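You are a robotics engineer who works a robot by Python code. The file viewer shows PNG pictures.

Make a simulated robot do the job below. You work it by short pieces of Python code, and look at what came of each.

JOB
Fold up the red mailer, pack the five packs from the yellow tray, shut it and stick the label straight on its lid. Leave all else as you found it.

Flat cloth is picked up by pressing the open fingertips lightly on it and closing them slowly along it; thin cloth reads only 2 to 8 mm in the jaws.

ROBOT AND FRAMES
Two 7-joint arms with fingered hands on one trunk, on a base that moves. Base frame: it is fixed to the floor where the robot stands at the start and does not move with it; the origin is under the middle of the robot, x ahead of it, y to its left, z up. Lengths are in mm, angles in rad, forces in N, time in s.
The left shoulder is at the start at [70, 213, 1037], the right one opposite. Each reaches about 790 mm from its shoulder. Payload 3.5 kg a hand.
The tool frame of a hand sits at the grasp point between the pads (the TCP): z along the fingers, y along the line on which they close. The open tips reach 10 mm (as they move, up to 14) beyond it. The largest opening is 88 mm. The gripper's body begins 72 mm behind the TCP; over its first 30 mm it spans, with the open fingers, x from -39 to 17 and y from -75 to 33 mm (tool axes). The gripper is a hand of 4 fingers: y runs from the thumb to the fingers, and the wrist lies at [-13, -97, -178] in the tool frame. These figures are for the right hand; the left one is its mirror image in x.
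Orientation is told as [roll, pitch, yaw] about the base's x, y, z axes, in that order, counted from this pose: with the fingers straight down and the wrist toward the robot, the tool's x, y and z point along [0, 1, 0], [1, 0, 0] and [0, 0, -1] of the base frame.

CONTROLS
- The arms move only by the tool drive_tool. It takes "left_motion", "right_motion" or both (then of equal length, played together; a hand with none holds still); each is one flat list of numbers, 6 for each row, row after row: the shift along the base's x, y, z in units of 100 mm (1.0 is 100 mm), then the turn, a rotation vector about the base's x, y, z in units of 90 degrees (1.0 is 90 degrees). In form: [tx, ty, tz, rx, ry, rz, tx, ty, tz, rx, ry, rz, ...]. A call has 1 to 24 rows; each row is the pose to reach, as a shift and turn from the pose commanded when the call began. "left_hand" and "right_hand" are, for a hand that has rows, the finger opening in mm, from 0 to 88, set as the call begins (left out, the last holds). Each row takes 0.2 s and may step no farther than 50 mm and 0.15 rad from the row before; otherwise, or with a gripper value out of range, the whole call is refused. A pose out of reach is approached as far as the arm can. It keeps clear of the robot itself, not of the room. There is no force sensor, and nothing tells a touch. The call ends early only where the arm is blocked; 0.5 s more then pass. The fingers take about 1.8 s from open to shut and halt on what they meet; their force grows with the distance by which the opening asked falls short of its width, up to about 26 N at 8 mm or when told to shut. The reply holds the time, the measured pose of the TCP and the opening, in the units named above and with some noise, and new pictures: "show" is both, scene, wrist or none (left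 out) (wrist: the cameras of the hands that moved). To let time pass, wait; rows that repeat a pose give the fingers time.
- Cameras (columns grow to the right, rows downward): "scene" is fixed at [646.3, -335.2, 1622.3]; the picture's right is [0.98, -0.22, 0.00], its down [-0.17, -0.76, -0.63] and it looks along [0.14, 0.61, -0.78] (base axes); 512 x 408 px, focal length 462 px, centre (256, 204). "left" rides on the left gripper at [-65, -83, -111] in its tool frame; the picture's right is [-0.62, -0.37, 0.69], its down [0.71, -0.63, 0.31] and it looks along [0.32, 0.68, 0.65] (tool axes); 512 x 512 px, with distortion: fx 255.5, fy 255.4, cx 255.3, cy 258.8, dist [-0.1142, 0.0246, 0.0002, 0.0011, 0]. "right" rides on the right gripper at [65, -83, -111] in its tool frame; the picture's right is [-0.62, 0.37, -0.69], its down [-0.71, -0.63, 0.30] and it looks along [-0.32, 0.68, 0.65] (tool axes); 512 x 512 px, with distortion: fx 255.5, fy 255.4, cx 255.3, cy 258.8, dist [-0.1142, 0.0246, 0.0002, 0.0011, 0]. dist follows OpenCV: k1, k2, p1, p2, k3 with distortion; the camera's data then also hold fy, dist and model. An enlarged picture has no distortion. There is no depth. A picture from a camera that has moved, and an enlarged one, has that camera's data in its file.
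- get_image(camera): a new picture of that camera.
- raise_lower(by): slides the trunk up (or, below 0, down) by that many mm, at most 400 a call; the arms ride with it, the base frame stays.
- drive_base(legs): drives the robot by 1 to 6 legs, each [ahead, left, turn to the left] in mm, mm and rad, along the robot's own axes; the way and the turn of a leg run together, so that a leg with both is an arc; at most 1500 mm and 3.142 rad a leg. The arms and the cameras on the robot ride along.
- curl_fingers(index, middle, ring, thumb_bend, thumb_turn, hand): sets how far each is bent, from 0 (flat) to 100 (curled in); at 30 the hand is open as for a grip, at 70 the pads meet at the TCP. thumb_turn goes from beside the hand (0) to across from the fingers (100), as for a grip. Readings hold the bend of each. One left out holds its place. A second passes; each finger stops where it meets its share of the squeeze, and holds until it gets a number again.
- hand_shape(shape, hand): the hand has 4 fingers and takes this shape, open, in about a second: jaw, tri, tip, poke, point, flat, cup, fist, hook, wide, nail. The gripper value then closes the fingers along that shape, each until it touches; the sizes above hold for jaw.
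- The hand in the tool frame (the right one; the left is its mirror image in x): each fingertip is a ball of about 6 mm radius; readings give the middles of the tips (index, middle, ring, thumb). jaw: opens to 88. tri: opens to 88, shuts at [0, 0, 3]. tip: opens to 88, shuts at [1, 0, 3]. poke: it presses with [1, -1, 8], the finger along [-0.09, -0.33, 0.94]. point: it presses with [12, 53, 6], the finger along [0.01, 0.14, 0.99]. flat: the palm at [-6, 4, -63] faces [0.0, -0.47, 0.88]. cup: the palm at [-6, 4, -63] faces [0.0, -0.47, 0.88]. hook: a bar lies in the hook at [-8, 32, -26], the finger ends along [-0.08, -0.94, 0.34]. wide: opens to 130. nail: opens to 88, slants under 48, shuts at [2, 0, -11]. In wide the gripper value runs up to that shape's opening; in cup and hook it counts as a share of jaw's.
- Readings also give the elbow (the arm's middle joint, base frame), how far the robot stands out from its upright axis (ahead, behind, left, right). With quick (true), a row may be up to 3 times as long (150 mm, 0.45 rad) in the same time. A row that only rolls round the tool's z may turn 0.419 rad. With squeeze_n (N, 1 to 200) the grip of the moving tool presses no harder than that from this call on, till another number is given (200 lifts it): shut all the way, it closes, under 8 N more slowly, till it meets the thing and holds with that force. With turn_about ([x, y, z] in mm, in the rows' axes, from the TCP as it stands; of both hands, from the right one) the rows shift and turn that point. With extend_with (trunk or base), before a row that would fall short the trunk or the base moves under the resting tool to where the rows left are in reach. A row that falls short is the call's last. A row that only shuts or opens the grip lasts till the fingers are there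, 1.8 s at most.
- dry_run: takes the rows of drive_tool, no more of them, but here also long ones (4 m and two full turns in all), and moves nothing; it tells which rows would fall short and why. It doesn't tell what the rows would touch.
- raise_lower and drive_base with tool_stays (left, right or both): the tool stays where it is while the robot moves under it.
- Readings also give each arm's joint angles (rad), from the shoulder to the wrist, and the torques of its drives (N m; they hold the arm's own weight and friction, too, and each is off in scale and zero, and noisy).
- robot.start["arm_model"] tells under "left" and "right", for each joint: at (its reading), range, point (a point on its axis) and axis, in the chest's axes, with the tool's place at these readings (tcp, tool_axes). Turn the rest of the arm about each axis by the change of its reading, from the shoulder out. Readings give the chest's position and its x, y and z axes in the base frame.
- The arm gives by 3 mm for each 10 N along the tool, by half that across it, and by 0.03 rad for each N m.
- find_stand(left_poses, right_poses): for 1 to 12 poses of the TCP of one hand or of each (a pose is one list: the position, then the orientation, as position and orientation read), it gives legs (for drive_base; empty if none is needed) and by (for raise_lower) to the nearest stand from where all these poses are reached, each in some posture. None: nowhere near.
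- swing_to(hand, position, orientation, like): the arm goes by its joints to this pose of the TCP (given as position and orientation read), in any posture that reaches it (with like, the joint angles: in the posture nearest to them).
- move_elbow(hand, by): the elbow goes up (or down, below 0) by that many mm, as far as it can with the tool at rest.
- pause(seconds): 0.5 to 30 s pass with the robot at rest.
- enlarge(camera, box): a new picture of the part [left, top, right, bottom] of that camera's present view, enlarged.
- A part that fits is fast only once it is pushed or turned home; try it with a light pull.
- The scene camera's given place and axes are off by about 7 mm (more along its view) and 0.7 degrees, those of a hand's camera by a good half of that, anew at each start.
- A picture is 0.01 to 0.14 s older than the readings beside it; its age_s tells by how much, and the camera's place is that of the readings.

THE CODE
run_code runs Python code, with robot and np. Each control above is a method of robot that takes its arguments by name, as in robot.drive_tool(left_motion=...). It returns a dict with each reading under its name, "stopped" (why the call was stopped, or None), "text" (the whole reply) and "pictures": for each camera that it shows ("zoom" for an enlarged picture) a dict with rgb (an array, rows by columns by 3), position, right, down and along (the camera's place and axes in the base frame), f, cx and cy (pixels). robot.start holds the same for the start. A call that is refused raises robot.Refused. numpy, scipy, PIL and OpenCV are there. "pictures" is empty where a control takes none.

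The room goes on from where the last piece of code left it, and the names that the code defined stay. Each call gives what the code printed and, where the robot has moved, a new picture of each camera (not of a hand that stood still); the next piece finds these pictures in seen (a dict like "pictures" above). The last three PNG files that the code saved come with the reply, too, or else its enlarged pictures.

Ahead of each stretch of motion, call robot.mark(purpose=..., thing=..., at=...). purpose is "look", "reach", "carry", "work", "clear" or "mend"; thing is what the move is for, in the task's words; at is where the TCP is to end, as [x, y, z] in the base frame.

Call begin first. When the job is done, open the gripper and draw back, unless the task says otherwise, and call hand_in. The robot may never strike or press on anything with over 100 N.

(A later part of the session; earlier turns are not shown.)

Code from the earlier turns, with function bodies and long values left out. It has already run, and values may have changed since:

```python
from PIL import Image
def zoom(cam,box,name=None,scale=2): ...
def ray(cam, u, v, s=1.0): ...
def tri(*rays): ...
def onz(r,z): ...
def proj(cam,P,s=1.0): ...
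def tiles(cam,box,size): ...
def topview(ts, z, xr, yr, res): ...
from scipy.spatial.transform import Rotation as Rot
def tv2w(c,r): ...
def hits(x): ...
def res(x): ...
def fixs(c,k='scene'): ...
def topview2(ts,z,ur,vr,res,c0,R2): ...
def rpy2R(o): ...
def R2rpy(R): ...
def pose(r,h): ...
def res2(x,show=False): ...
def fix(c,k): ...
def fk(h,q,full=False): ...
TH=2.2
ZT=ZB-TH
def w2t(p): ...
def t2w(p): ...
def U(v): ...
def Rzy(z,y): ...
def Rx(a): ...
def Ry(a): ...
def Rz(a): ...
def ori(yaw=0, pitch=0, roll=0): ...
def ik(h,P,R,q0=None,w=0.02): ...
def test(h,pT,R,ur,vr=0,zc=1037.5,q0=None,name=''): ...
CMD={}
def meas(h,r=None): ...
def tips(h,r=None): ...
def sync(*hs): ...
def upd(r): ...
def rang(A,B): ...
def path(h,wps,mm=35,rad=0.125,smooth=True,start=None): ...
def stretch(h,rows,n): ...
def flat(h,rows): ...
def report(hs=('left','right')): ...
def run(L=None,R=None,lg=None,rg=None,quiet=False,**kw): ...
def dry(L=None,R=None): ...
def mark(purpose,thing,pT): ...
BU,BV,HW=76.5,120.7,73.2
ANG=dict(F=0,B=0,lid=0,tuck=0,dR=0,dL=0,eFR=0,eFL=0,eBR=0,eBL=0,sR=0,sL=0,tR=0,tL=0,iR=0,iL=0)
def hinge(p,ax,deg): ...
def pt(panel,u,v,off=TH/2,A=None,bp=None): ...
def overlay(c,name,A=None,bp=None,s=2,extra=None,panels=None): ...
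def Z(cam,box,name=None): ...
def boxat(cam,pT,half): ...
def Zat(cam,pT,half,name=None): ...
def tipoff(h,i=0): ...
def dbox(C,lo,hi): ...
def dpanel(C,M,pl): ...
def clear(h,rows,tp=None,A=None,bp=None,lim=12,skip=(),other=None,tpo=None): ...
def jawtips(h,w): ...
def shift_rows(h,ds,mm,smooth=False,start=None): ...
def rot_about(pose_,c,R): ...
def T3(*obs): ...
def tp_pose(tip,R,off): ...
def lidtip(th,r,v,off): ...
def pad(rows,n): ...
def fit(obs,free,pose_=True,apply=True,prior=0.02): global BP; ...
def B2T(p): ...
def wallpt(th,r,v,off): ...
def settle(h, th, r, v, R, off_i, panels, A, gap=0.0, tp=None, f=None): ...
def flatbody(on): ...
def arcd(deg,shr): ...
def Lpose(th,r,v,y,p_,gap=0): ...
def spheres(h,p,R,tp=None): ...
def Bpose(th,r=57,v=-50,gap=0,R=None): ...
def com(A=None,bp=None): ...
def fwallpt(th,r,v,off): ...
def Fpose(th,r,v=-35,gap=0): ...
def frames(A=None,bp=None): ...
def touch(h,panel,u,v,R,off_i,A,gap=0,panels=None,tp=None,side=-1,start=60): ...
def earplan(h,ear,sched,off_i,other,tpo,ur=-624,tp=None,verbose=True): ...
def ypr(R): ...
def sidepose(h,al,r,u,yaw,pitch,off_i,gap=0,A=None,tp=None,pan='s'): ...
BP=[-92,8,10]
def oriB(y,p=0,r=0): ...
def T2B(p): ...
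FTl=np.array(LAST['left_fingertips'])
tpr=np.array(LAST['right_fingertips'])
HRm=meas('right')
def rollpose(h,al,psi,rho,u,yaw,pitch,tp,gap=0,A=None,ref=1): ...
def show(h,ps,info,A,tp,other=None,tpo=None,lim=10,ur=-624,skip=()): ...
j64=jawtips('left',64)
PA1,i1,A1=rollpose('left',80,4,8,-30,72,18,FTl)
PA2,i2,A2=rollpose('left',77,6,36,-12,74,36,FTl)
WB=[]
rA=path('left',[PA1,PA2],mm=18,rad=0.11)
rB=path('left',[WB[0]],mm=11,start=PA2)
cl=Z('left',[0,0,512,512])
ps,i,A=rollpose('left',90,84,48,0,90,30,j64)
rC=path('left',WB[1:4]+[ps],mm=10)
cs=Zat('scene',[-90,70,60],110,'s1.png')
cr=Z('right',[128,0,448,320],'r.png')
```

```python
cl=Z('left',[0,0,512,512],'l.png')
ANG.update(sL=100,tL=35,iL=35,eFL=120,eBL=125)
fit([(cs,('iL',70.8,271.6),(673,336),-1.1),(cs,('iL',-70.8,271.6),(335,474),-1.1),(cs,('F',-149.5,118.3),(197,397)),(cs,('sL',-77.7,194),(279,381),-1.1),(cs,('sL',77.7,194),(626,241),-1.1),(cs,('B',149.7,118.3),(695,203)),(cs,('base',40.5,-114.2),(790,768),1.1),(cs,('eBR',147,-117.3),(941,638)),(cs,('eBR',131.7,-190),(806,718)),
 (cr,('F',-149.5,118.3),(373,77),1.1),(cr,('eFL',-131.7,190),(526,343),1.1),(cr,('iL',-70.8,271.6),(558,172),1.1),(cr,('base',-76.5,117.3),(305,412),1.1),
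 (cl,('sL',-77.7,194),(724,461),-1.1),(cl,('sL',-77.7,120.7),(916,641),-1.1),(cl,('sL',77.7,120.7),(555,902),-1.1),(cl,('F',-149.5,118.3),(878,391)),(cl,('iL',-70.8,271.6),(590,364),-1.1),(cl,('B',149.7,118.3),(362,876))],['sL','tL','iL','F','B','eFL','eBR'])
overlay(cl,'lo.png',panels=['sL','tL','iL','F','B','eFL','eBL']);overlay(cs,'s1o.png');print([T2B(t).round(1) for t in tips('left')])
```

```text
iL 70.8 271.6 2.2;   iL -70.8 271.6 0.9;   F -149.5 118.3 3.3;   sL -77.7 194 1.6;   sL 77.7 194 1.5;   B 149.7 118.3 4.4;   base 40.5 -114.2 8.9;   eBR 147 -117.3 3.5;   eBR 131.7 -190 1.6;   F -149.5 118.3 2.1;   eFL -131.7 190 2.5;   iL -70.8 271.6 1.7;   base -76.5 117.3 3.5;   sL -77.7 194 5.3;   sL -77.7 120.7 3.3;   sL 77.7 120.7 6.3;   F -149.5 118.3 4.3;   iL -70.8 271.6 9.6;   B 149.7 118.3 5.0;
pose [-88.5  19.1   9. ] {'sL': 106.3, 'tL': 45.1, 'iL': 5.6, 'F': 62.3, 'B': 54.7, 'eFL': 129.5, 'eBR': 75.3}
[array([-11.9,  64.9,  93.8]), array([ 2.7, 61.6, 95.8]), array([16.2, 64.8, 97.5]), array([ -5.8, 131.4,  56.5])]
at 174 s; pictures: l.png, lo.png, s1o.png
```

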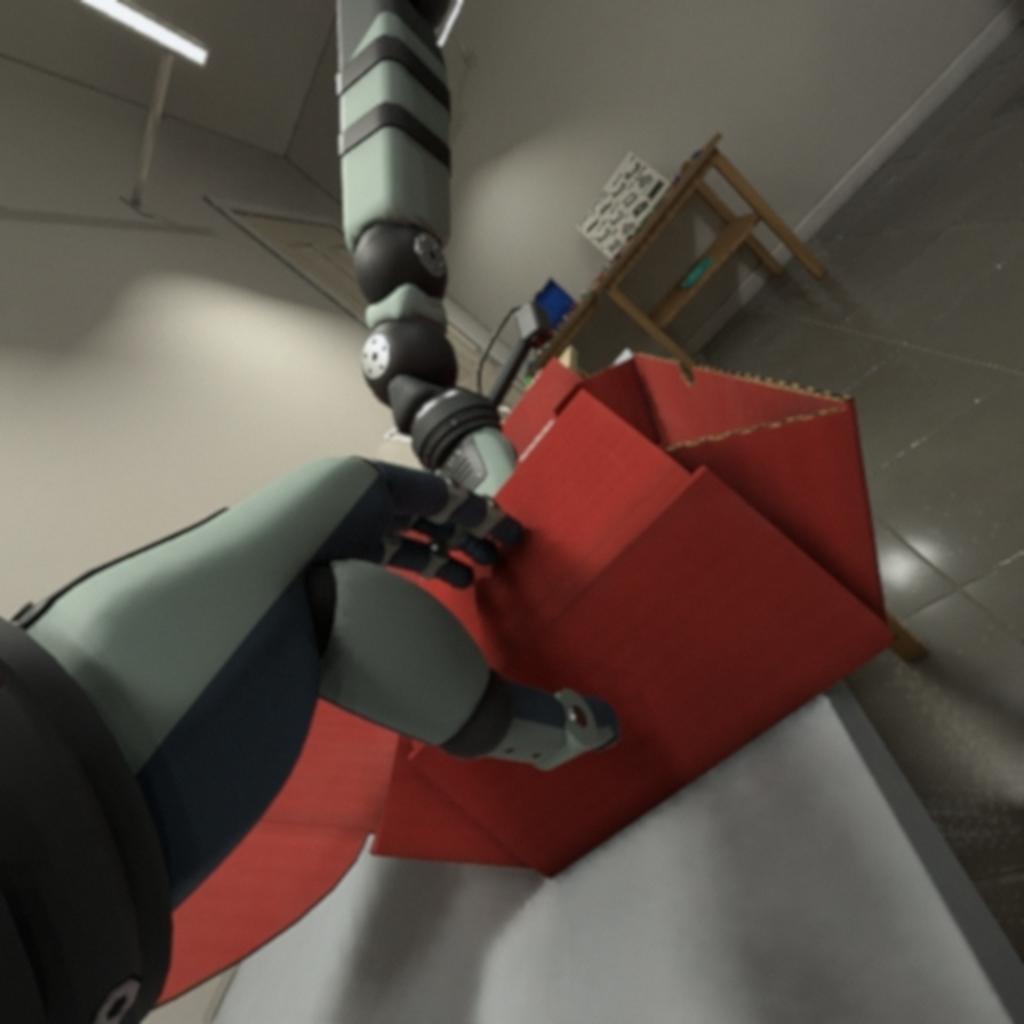

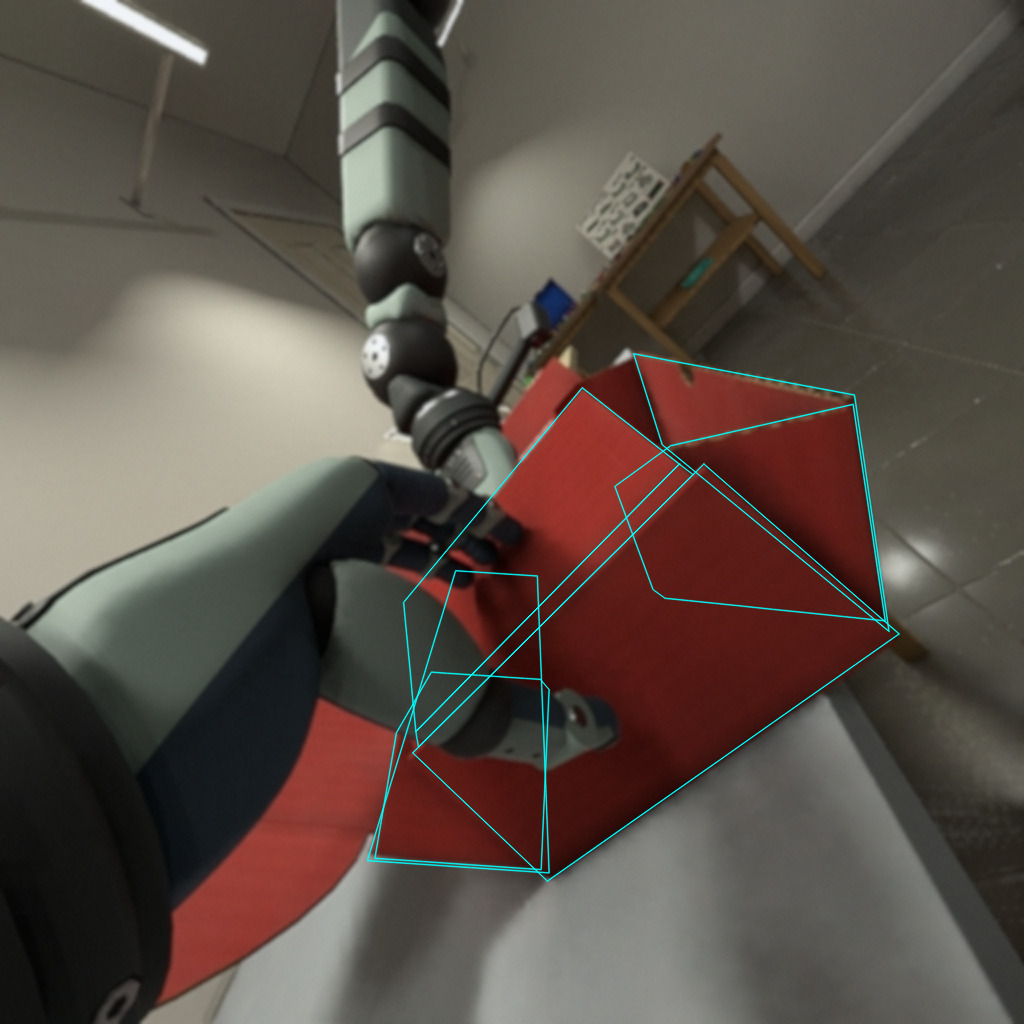

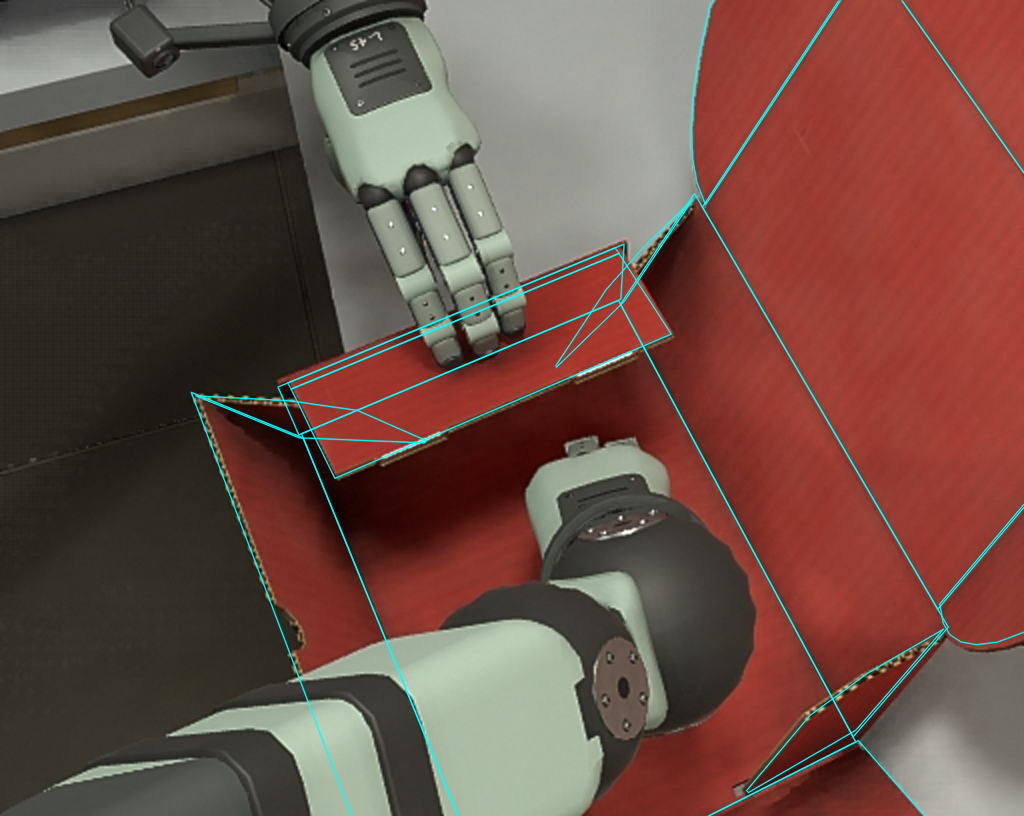

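```python
BP=[-87.8,17.0,8.6];b=BP[2]
ANG.update(sL=85,tL=18,iL=18,eFL=90,eBL=90,F=65,B=55,eBR=77,eFR=74)
def earpose(ear,r,d,A,tilt=0,dz=0):
    su=-1 if ear[1]=='F' else 1;sv=1 if ear[2]=='L' else -1
    M=frames(A)[ear];R=Rzy(-su*M[:3,0],M[:3,2]);R=R@Rot.from_rotvec([0,np.radians(tilt),0]).as_matrix()
    return ((M@[su*(BU+r),sv*(117.3+d),TH/2,1])[:3]+[0,0,dz],R)
PL0,i0,A0=rollpose('left',85,37,46,0,86,38,j64);show('left',PL0,i0,A0,j64)
G=earpose('eFR',44,44,{});print(G[0],ypr(G[1]),G[1][:,2])
j40=jawtips('right',40);j0=jawtips('right',2)
pre=(G[0]-G[1][:,2]*45,G[1]);pR,RR=CMD['right']
rR=path('right',[(pR+[0,0,30],RR),(pR+[-12,-22,92],oriB(88,0,-8)),(pre[0]+[6,22,6],G[1]),pre,G],mm=24)
clear('right',rR[1:],tp=j40,lim=22,other=PL0,tpo=j64);clear('right',rR[1:5],lim=22,other=PL0,tpo=j64)
W=[]
for th,ph,dz in [(72,82,-1),(80,92,-2),(85,96,-2.5),(89,97,-2.5)]:
    A={'F':th,'eFR':ph};W.append(earpose('eFR',44,44,A,dz=dz));print(W[-1][0].round(),ypr(W[-1][1]),end=' ');clear('right',[W[-1]],tp=j0,A=A,lim=15,skip=('eFR',))
up=path('right',W,mm=7,rad=0.08,start=G);print(len(rR),len(up));dry(R=rR+up)
```

```text
85 37.0 (7.0, 'iL', 'i1') ik 0 0.47 mid [  0. 107. 123.] th [-13. 168.  77.] left 1 rows; near: {}
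[-124.6 -119.5   58.9] (84, 7, -24) [ 0.4  0.1 -0.9]
right 10 rows; near: {'eFR': (14.8, 't1', 6), 'sR': (11.1, 't1', 9), 'tR': (15.1, 't1', 9), 'iR': (18.8, 't0.8', 9)}
right 4 rows; near: {}
[-117. -112.   55.] (91, 2, -18) right 1 rows; near: {}
[-111. -104.   50.] (101, 0, -10) right 1 rows; near: {}
[-107. -100.   46.] (105, -1, -5) right 1 rows; near: {}
[-104.  -99.   43.] (106, 0, -1) right 1 rows; near: {}
11 8
19 rows: every row is in reach
right fingertips at the last pose, as now bent (base frame): [[584.0, 18.0, 820.0], [597.0, 26.0, 821.0], [609.0, 30.0, 824.0], [622.0, -59.0, 821.0]]
at 174 s; pictures: scene
```

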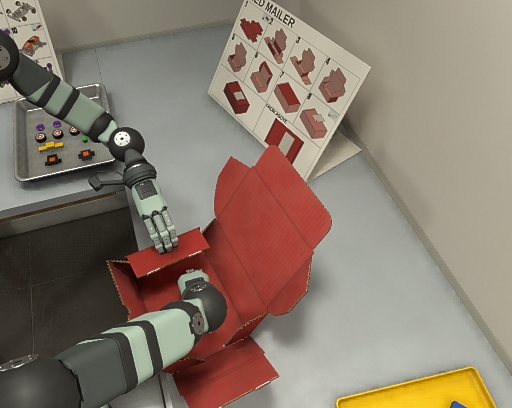

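```python
rL=path('left',[WB[2],PL0],mm=11)
print(len(rL));n=len(rL)-1
mark('reach','front right ear, to stand the front wall up',G[0])
run(L=rL,quiet=True)
run(R=rR,rg=40)
cs=Z('scene',[70,170,310,361],'s1.png');overlay(cs,'s1o.png',extra=list(tips('left'))+list(tips('right')))
cr=Z('right',[0,0,512,512],'r.png');overlay(cr,'ro.png')
cl=Z('left',[128,64,448,384],'l.png');overlay(cl,'lo.png')
Image.open('s1o.png').save('a.png');Image.open('ro.png').save('b.png');Image.open('lo.png').save('c.png')
```

```text
5
right p [-122.1 -118.9   60.5] err [2.5 0.6 1.6] aerr 0.3 w 39.3 q [2.03, 0.64, 0.44, 1.93, -0.18, 0.02, -2.02]
   tips [[-123.4, -93.6, 58.5], [-109.8, -94.3, 64.2], [-99.3, -96.2, 72.6], [-124.3, -146.1, 55.2]] bend [53.0, 52.0, 52.0, 54.0, 100.0]
at 178 s; pictures: scene, right, left, a.png, b.png, c.png
```

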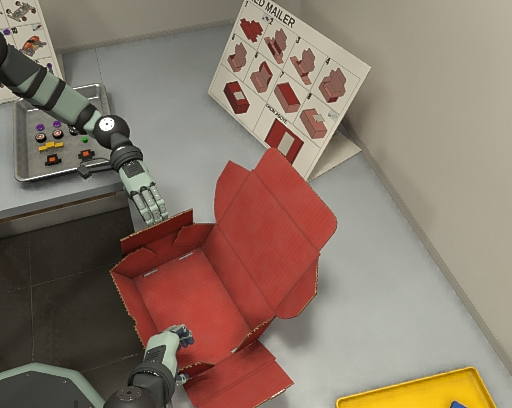

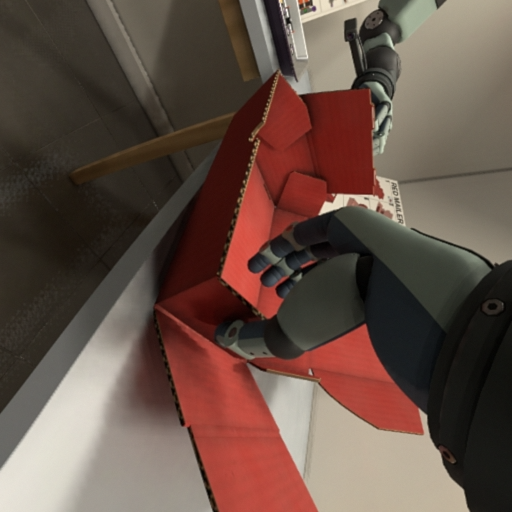

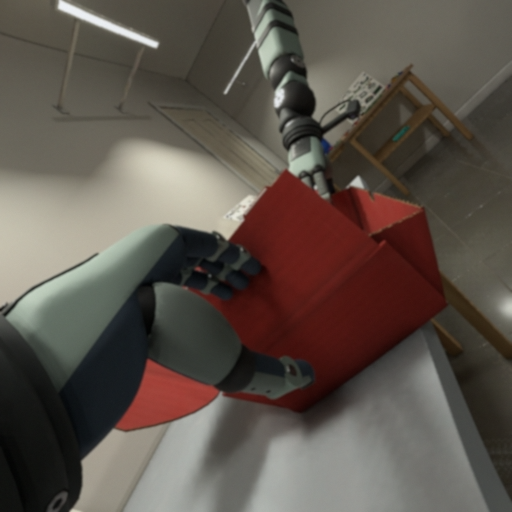

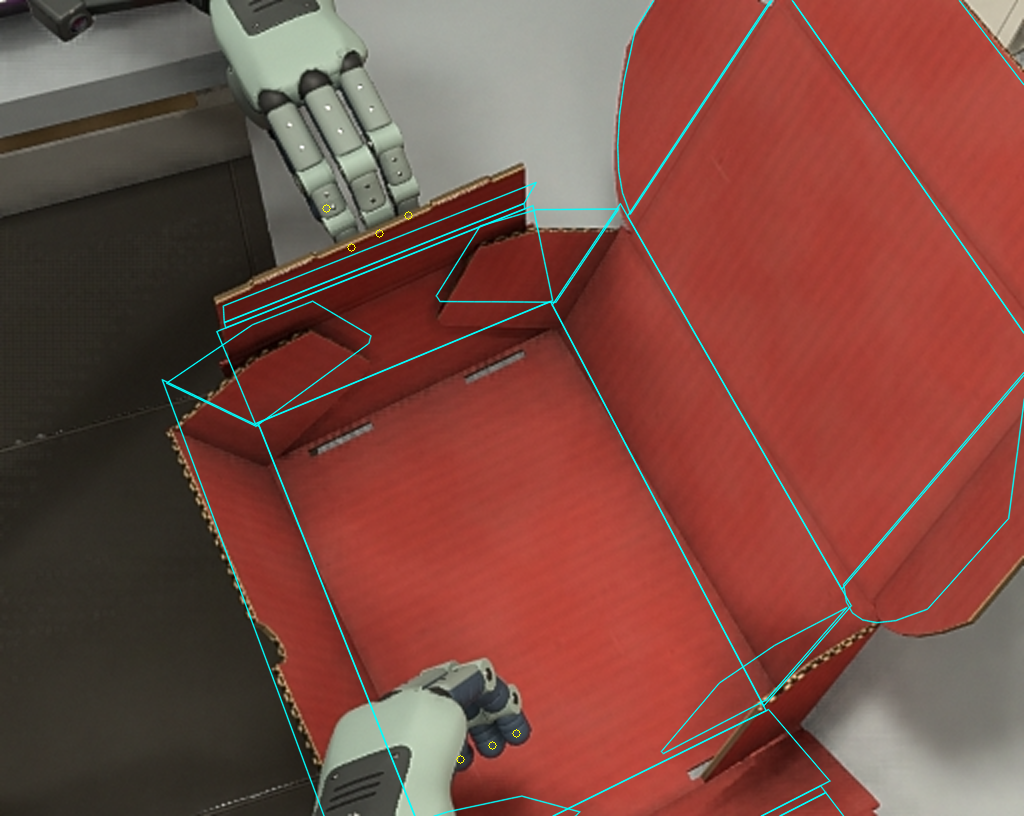

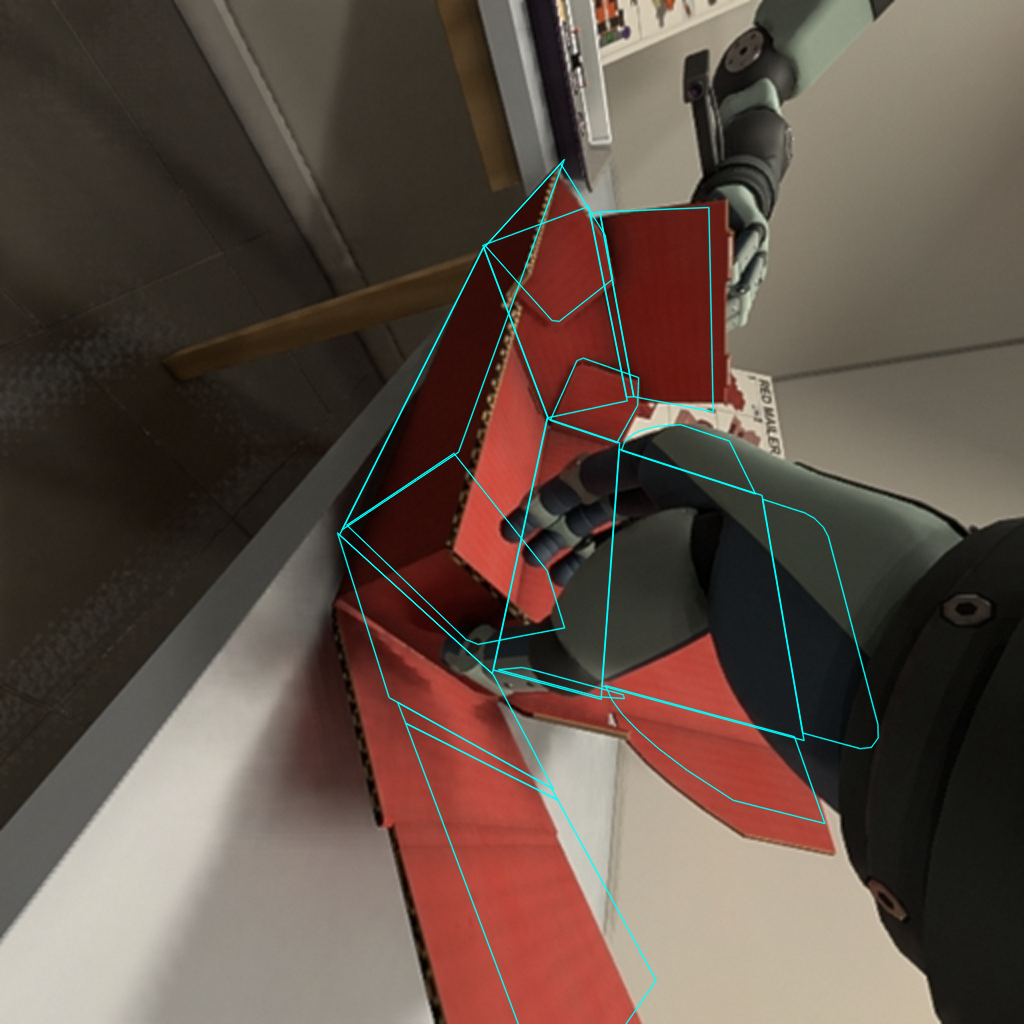

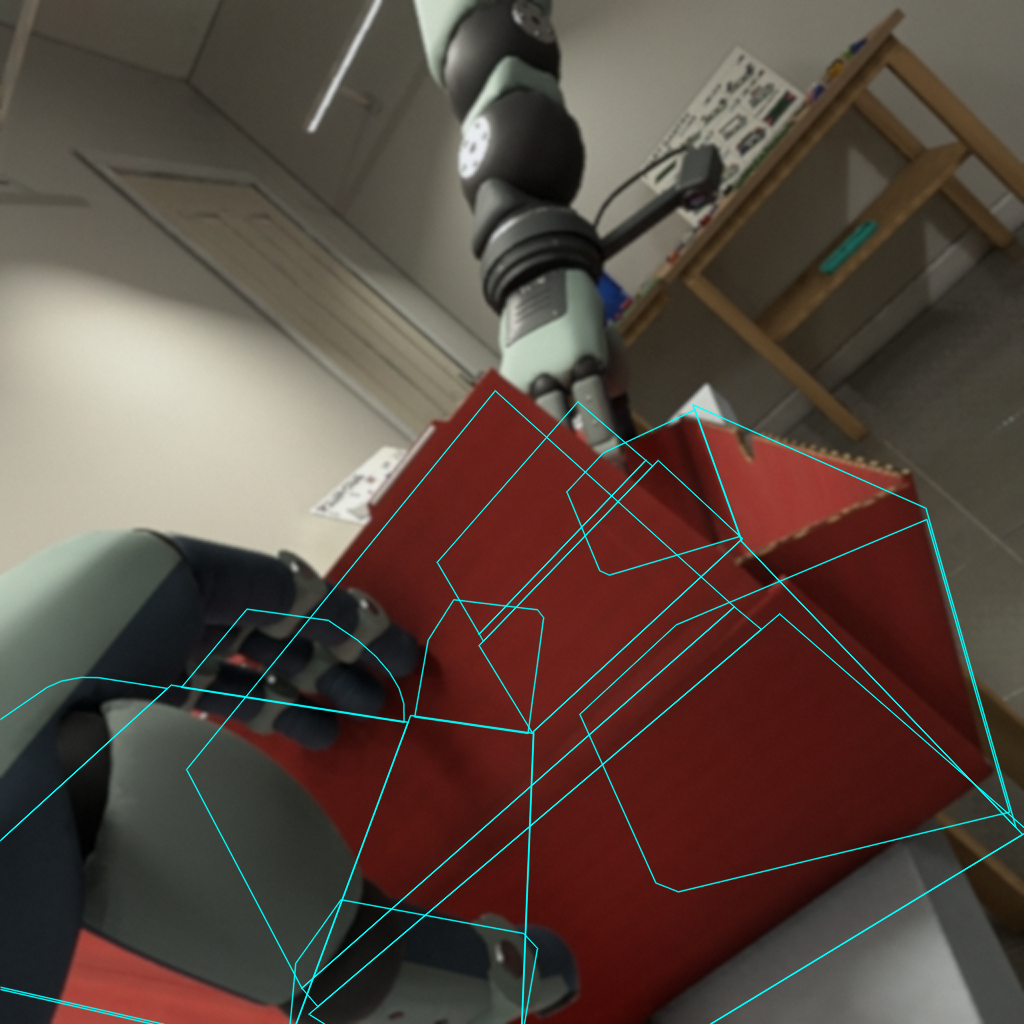

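```python
BP=[-82,-3,12]
fit([(cs,('iL',70.8,271.6),(523,165)),(cs,('iL',-70.8,271.6),(214,299)),(cs,('F',-149.5,118.3),(170,432)),(cs,('eFL',-131.7,190),(311,331)),(cs,('eFL',-83.7,190),(369,358)),(cs,('eBL',131.7,190),(483,243)),(cs,('eBL',83.7,190),(441,318)),(cs,('B',149.7,118.3),(617,228)),(cs,('base',-40.5,114.2),(342,440),1.1),(cs,('base',40.5,114.2),(495,367),1.1),(cs,('eBR',147,-117.3),(873,629)),(cs,('eBR',131.7,-190),(757,710)),(cs,('eBR',83.7,-190),(706,778)),(cs,('sR',77.7,-120.7),(804,728),1.1),(cs,('sR',77.7,-194),(878,806)),
 (cr,('F',-149.5,-118.3),(450,550)),(cr,('F',-149.5,118.3),(558,173)),(cr,('iL',-70.8,271.6),(726,202)),(cr,('iL',70.8,271.6),(726,402)),(cr,('sR',-77.7,-194),(381,826)),(cr,('sR',-77.7,-120.7),(334,606)),(cr,('eFR',-144,-164.5),(531,622)),(cr,('dR',270,-173),(833,853)),
 (cl,('iL',-70.8,271.6),(493,369),-1.1),(cl,('sL',-77.7,120.7),(996,777),-1.1),(cl,('F',-149.5,118.3),(910,470))],['sL','tL','iL','F','B','eFL','eBL','eFR','eBR','sR','dR'],prior=0.05)
overlay(cr,'ro.png');overlay(cl,'lo.png',panels=['sL','tL','iL','F','eFL']);print([T2B(t).round(1) for t in tips('left')],[T2B(t).round(1) for t in tips('right')])
G2=earpose('eFR',44,44,{});print(G2[0],ypr(G2[1]),G2[0]-meas('right')[0])
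```

```text
iL 70.8 271.6 0.4;   iL -70.8 271.6 1.0;   F -149.5 118.3 1.3;   eFL -131.7 190 0.9;   eFL -83.7 190 1.0;   eBL 131.7 190 2.7;   eBL 83.7 190 1.6;   B 149.7 118.3 3.2;   base -40.5 114.2 0.6;   base 40.5 114.2 1.0;   eBR 147 -117.3 3.2;   eBR 131.7 -190 0.2;   eBR 83.7 -190 2.1;   sR 77.7 -120.7 0.2;   sR 77.7 -194 0.2;   F -149.5 -118.3 2.1;   F -149.5 118.3 3.8;   iL -70.8 271.6 1.9;   iL 70.8 271.6 2.4;   sR -77.7 -194 2.7;   sR -77.7 -120.7 2.5;   eFR -144 -164.5 6.6;   dR 270 -173 1.3;   iL -70.8 271.6 4.3;   sL -77.7 120.7 4.1;   F -149.5 118.3 3.4;
pose [-81.2  -2.2  11.7] {'sL': 82.1, 'tL': 12.9, 'iL': 10.8, 'F': 63.2, 'B': 56.4, 'eFL': 84.5, 'eBL': 84.1, 'eFR': 84.0, 'eBR': 77.2, 'sR': 38.5, 'dR': 33.5}
[array([ -8.3, 127.1, 122.7]), array([  5.4, 128.5, 121.8]), array([ 19.8, 128.3, 126.2]), array([ -4.2, 188.3,  76.9])] [array([-59.9, -81. ,  58.5]), array([-46.7, -84.5,  64.2]), array([-36.7, -88.4,  72.6]), array([ -71.4, -132.3,   55.2])]
[-112.7 -133.1   60.1] (96, 3, -27) [  9.4 -14.2  -0.4]
at 178 s; pictures: ro.png, lo.png
```

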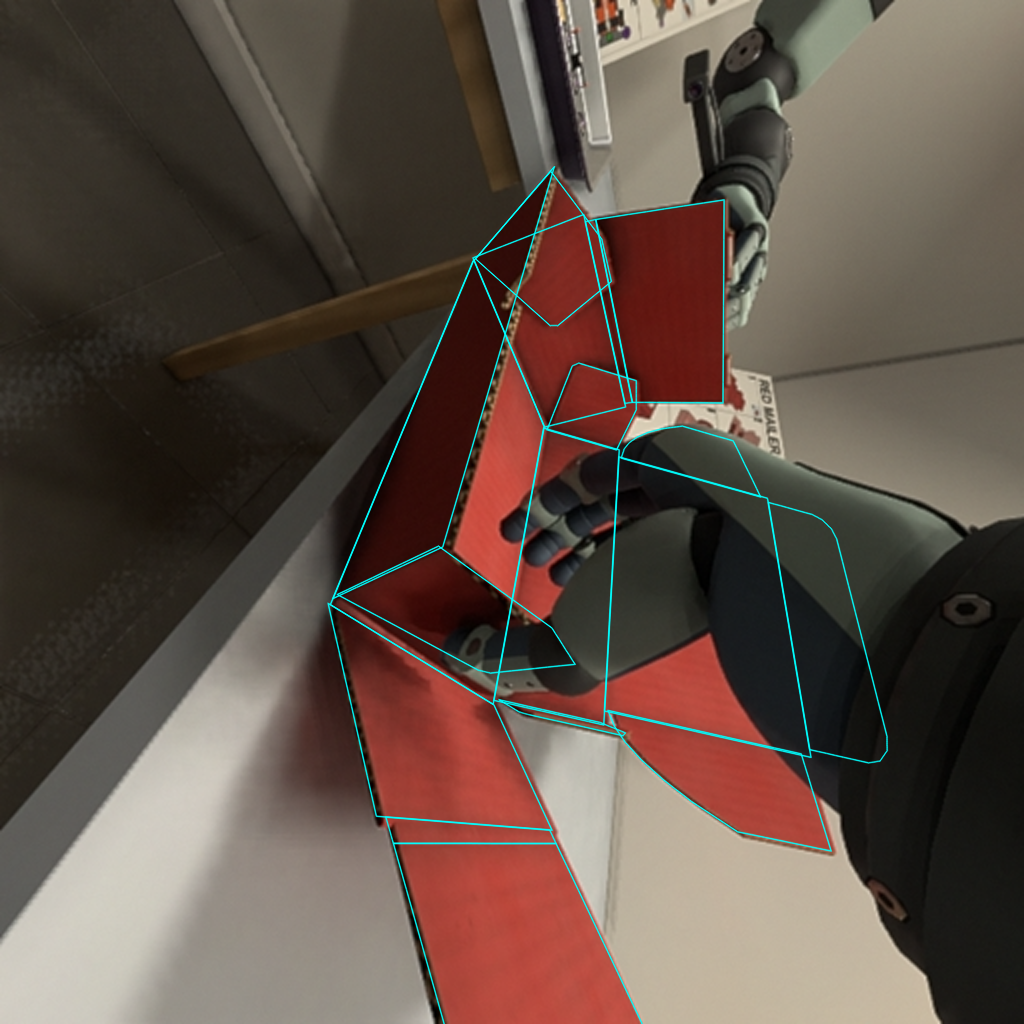

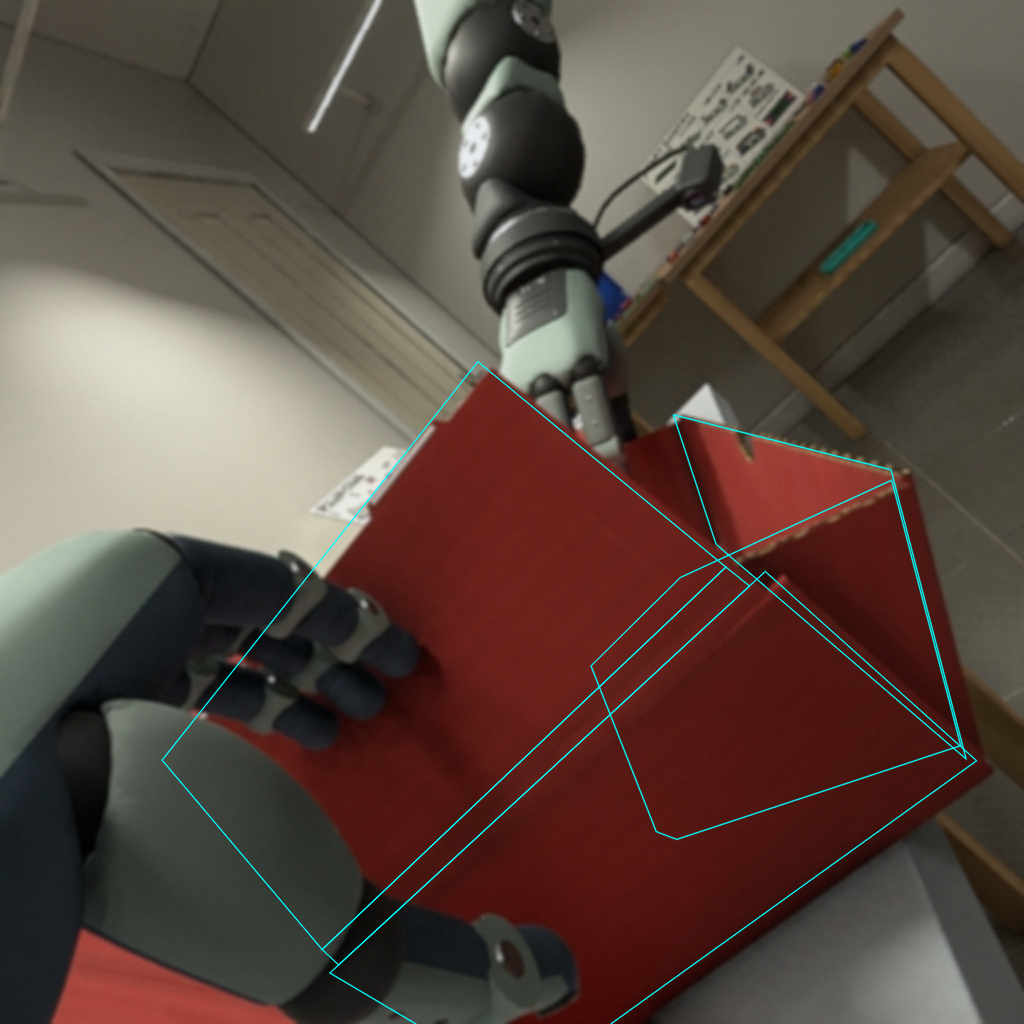

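```python
b=BP[2];ANG.update(F=63.5,eFR=80)
G2=earpose('eFR',44,43,{});G2=(G2[0]-[1.5,0,0],G2[1])
mark('reach','front right ear, to stand the front wall up',G2[0])
r_=path('right',[G2],mm=9);run(R=r_,rg=18,quiet=True);run(R=[G2],rg=0)
W=[]
for th,ph,dz in [(72,85,-1),(80,92,-2),(85,95,-2.5),(89,96,-2.5)]:
    A={'F':th,'eFR':ph};g=earpose('eFR',44,43,A,dz=dz);W.append((g[0]-[1.5,0,0],g[1]))
up=path('right',W,mm=7,rad=0.08)
mark('work','front wall of the red mailer',W[-1][0])
run(R=up)
ANG.update(F=89,eFR=96)
cs=Z('scene',[70,190,310,381],'s1.png');overlay(cs,'s1o.png',extra=list(tips('left'))+list(tips('right')))
cr=Z('right',[0,0,512,512],'r.png');overlay(cr,'ro.png')
cl=Z('left',[128,64,448,384],'l.png');overlay(cl,'lo.png',panels=['sL','tL','iL','F','eFL'])
Image.open('s1o.png').save('a.png');Image.open('ro.png').save('b.png');Image.open('lo.png').save('c.png')
```

```text
right p [-113.9 -135.    59.8] err [0.6 1.1 0.4] aerr 0.2 w 8.0 q [2.04, 0.64, 0.4, 1.84, -0.21, -0.16, -2.14]
   tips [[-121.3, -128.4, 54.2], [-106.7, -128.5, 61.7], [-93.7, -127.0, 70.3], [-116.7, -138.2, 58.1]] bend [71.0, 70.0, 69.0, 67.0, 100.0]
right p [ -92.6 -119.    45.5] err [1.  0.6 2.2] aerr 0.4 w 6.1 q [1.85, 0.31, 0.48, 1.22, -0.08, -0.92, -1.92]
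   tips [[-100.1, -115.7, 43.7], [-85.6, -109.3, 43.6], [-73.5, -104.0, 46.7], [-92.8, -123.1, 45.5]] bend [71.0, 70.0, 69.0, 67.0, 100.0]
at 182 s; pictures: scene, right, a.png, b.png, c.png
```

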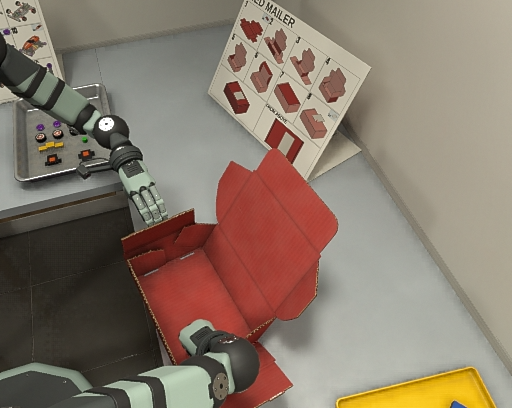

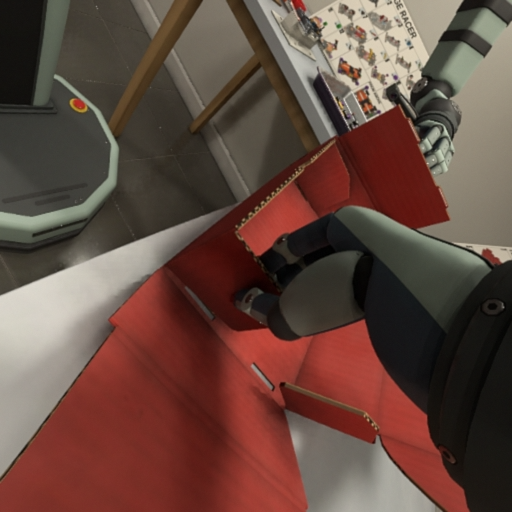

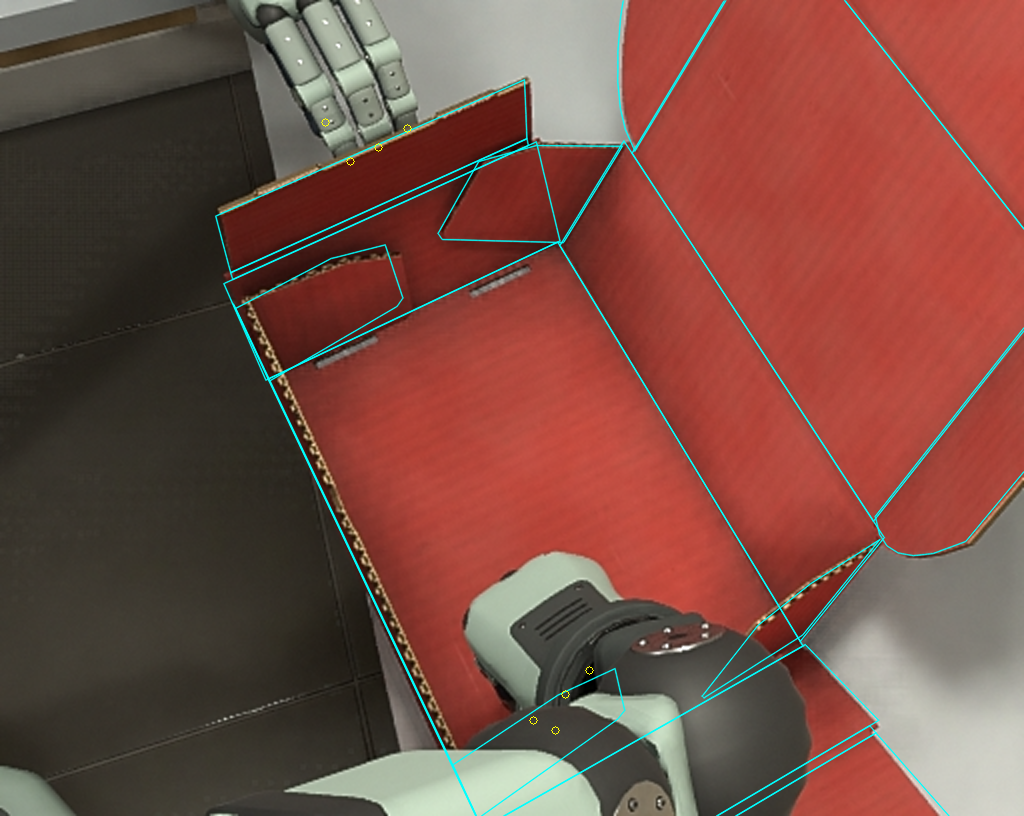

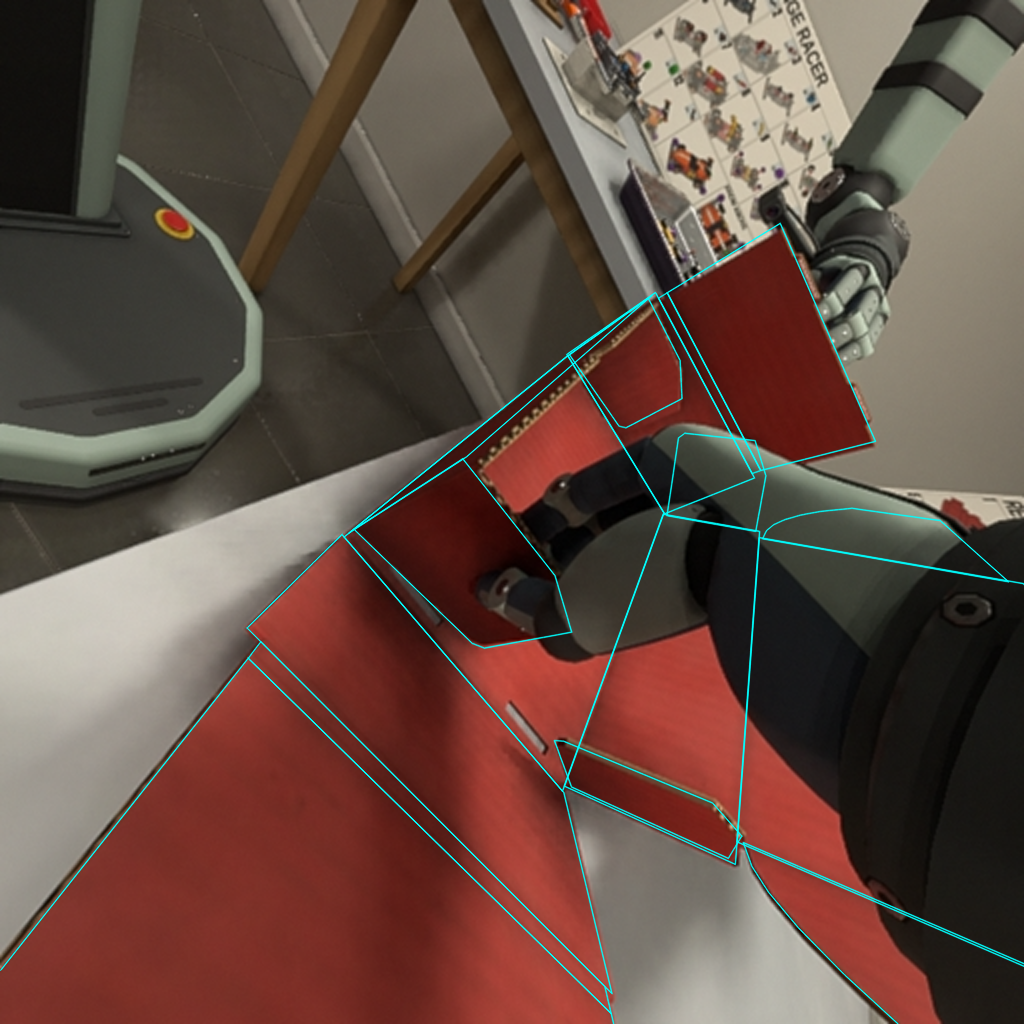

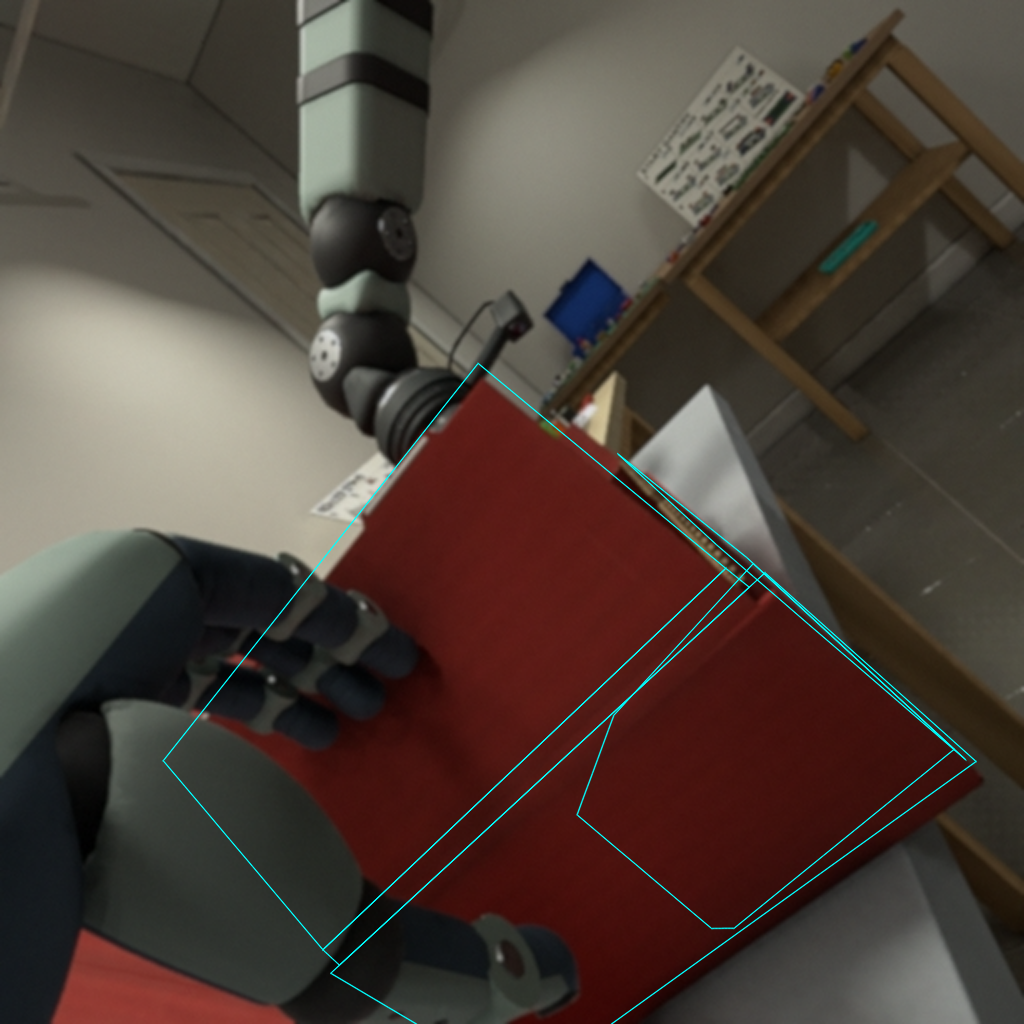

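```python
fit([(cs,('iL',70.8,271.6),(527,79)),(cs,('iL',-70.8,271.6),(218,211)),(cs,('F',-149.5,118.3),(245,299)),(cs,('B',149.7,118.3),(621,143)),(cs,('base',-40.5,114.2),(347,353),1.1),(cs,('base',40.5,114.2),(500,282),1.1),(cs,('eBR',147,-117.3),(877,541)),(cs,('sR',77.7,-120.7),(806,644),1.1),(cs,('sR',77.7,-194),(879,722)),
 (cr,('F',-149.5,-118.3),(476,467)),(cr,('iL',-70.8,271.6),(781,225)),(cr,('iL',70.8,271.6),(874,441)),(cr,('base',40.5,-114.2),(527,727),1.1),
 (cl,('iL',-70.8,271.6),(485,379),-1.1),(cl,('sL',-77.7,120.7),(984,780),-1.1),(cl,('sL',-77.7,194),(767,592),-1.1)],['sL','tL','F','B'],prior=0.05)
b=BP[2];WC=[]
for al,psi,rho,u,y,p_ in [(88,38,44,3,88,38),(91,56,44,2,89,36),(92,72,45,1,90,32),(92,84,48,0,90,28)]:
    ps,i,A=rollpose('left',al,psi,rho,u,y,p_,j64);WC.append(ps);show('left',ps,i,A,j64)
rC=path('left',WC,mm=9)
mark('work','left inner wall of the red mailer',WC[-1][0])
run(L=rC);report(['right'])
ANG.update(sL=92,tL=42,iL=42,eFL=90,eBL=115)
cs=Z('scene',[70,190,310,381],'s1.png');overlay(cs,'a.png',extra=list(tips('left'))+list(tips('right')))
cr=Z('right',[220,100,476,356],'r.png')
cl=Z('left',[128,100,512,484],'l.png');Image.open('a.png').save('a2.png')
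```

```text
iL 70.8 271.6 0.7;   iL -70.8 271.6 0.4;   F -149.5 118.3 0.7;   B 149.7 118.3 1.3;   base -40.5 114.2 0.4;   base 40.5 114.2 0.8;   eBR 147 -117.3 0.7;   sR 77.7 -120.7 0.5;   sR 77.7 -194 0.2;   F -149.5 -118.3 0.3;   iL -70.8 271.6 1.6;   iL 70.8 271.6 1.3;   base 40.5 -114.2 0.6;   iL -70.8 271.6 2.5;   sL -77.7 120.7 3.0;   sL -77.7 194 0.8;
pose [-80.2  -2.1  11.3] {'sL': 78.4, 'tL': 18.5, 'F': 92.0, 'B': 58.9}
88 38.0 (7.0, 'iL', 'm1') ik 0 0.47 mid [  3. 101. 120.] th [ -8. 162.  74.] left 1 rows; near: {}
91 56.0 (7.0, 'iL', 'm1') ik 0 0.47 mid [  2.  83. 110.] th [ -8. 146.  66.] left 1 rows; near: {}
92 72.0 (7.0, 'iL', 'm1') ik 0 0.49 mid [ 1. 73. 99.] th [ -8. 139.  59.] left 1 rows; near: {'eFL': (8.0, 't1', 0)}
92 84.0 (7.0, 'iL', 'm1') ik 0 0.51 mid [-0. 66. 89.] th [ -9. 135.  55.] left 1 rows; near: {'eFL': (3.8, 't1', 0), 'sL': (8.7, 't1', 0)}
left p [-105.4   96.8   78.6] err [3.5 1.3 4.3] aerr 0.7 w 64.1 q [1.85, 0.47, 0.23, 1.48, -0.87, -0.42, -1.38]
   tips [[-102.6, 61.4, 94.0], [-89.2, 65.4, 93.8], [-76.1, 67.4, 97.4], [-111.9, 129.2, 58.5]] bend [41.0, 42.0, 41.0, 41.0, 99.0]
right p [ -92.7 -118.8   45.5] err [1.  0.8 2.2] aerr 0.3 w 6.6 q [1.85, 0.31, 0.48, 1.22, -0.08, -0.92, -1.92]
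   tips [[-99.6, -115.1, 43.4], [-87.0, -110.0, 43.5], [-73.1, -105.0, 45.9], [-93.0, -124.2, 45.6]] bend [71.0, 70.0, 69.0, 67.0, 100.0]
at 184 s; pictures: scene, left, r.png, l.png, a2.png
```

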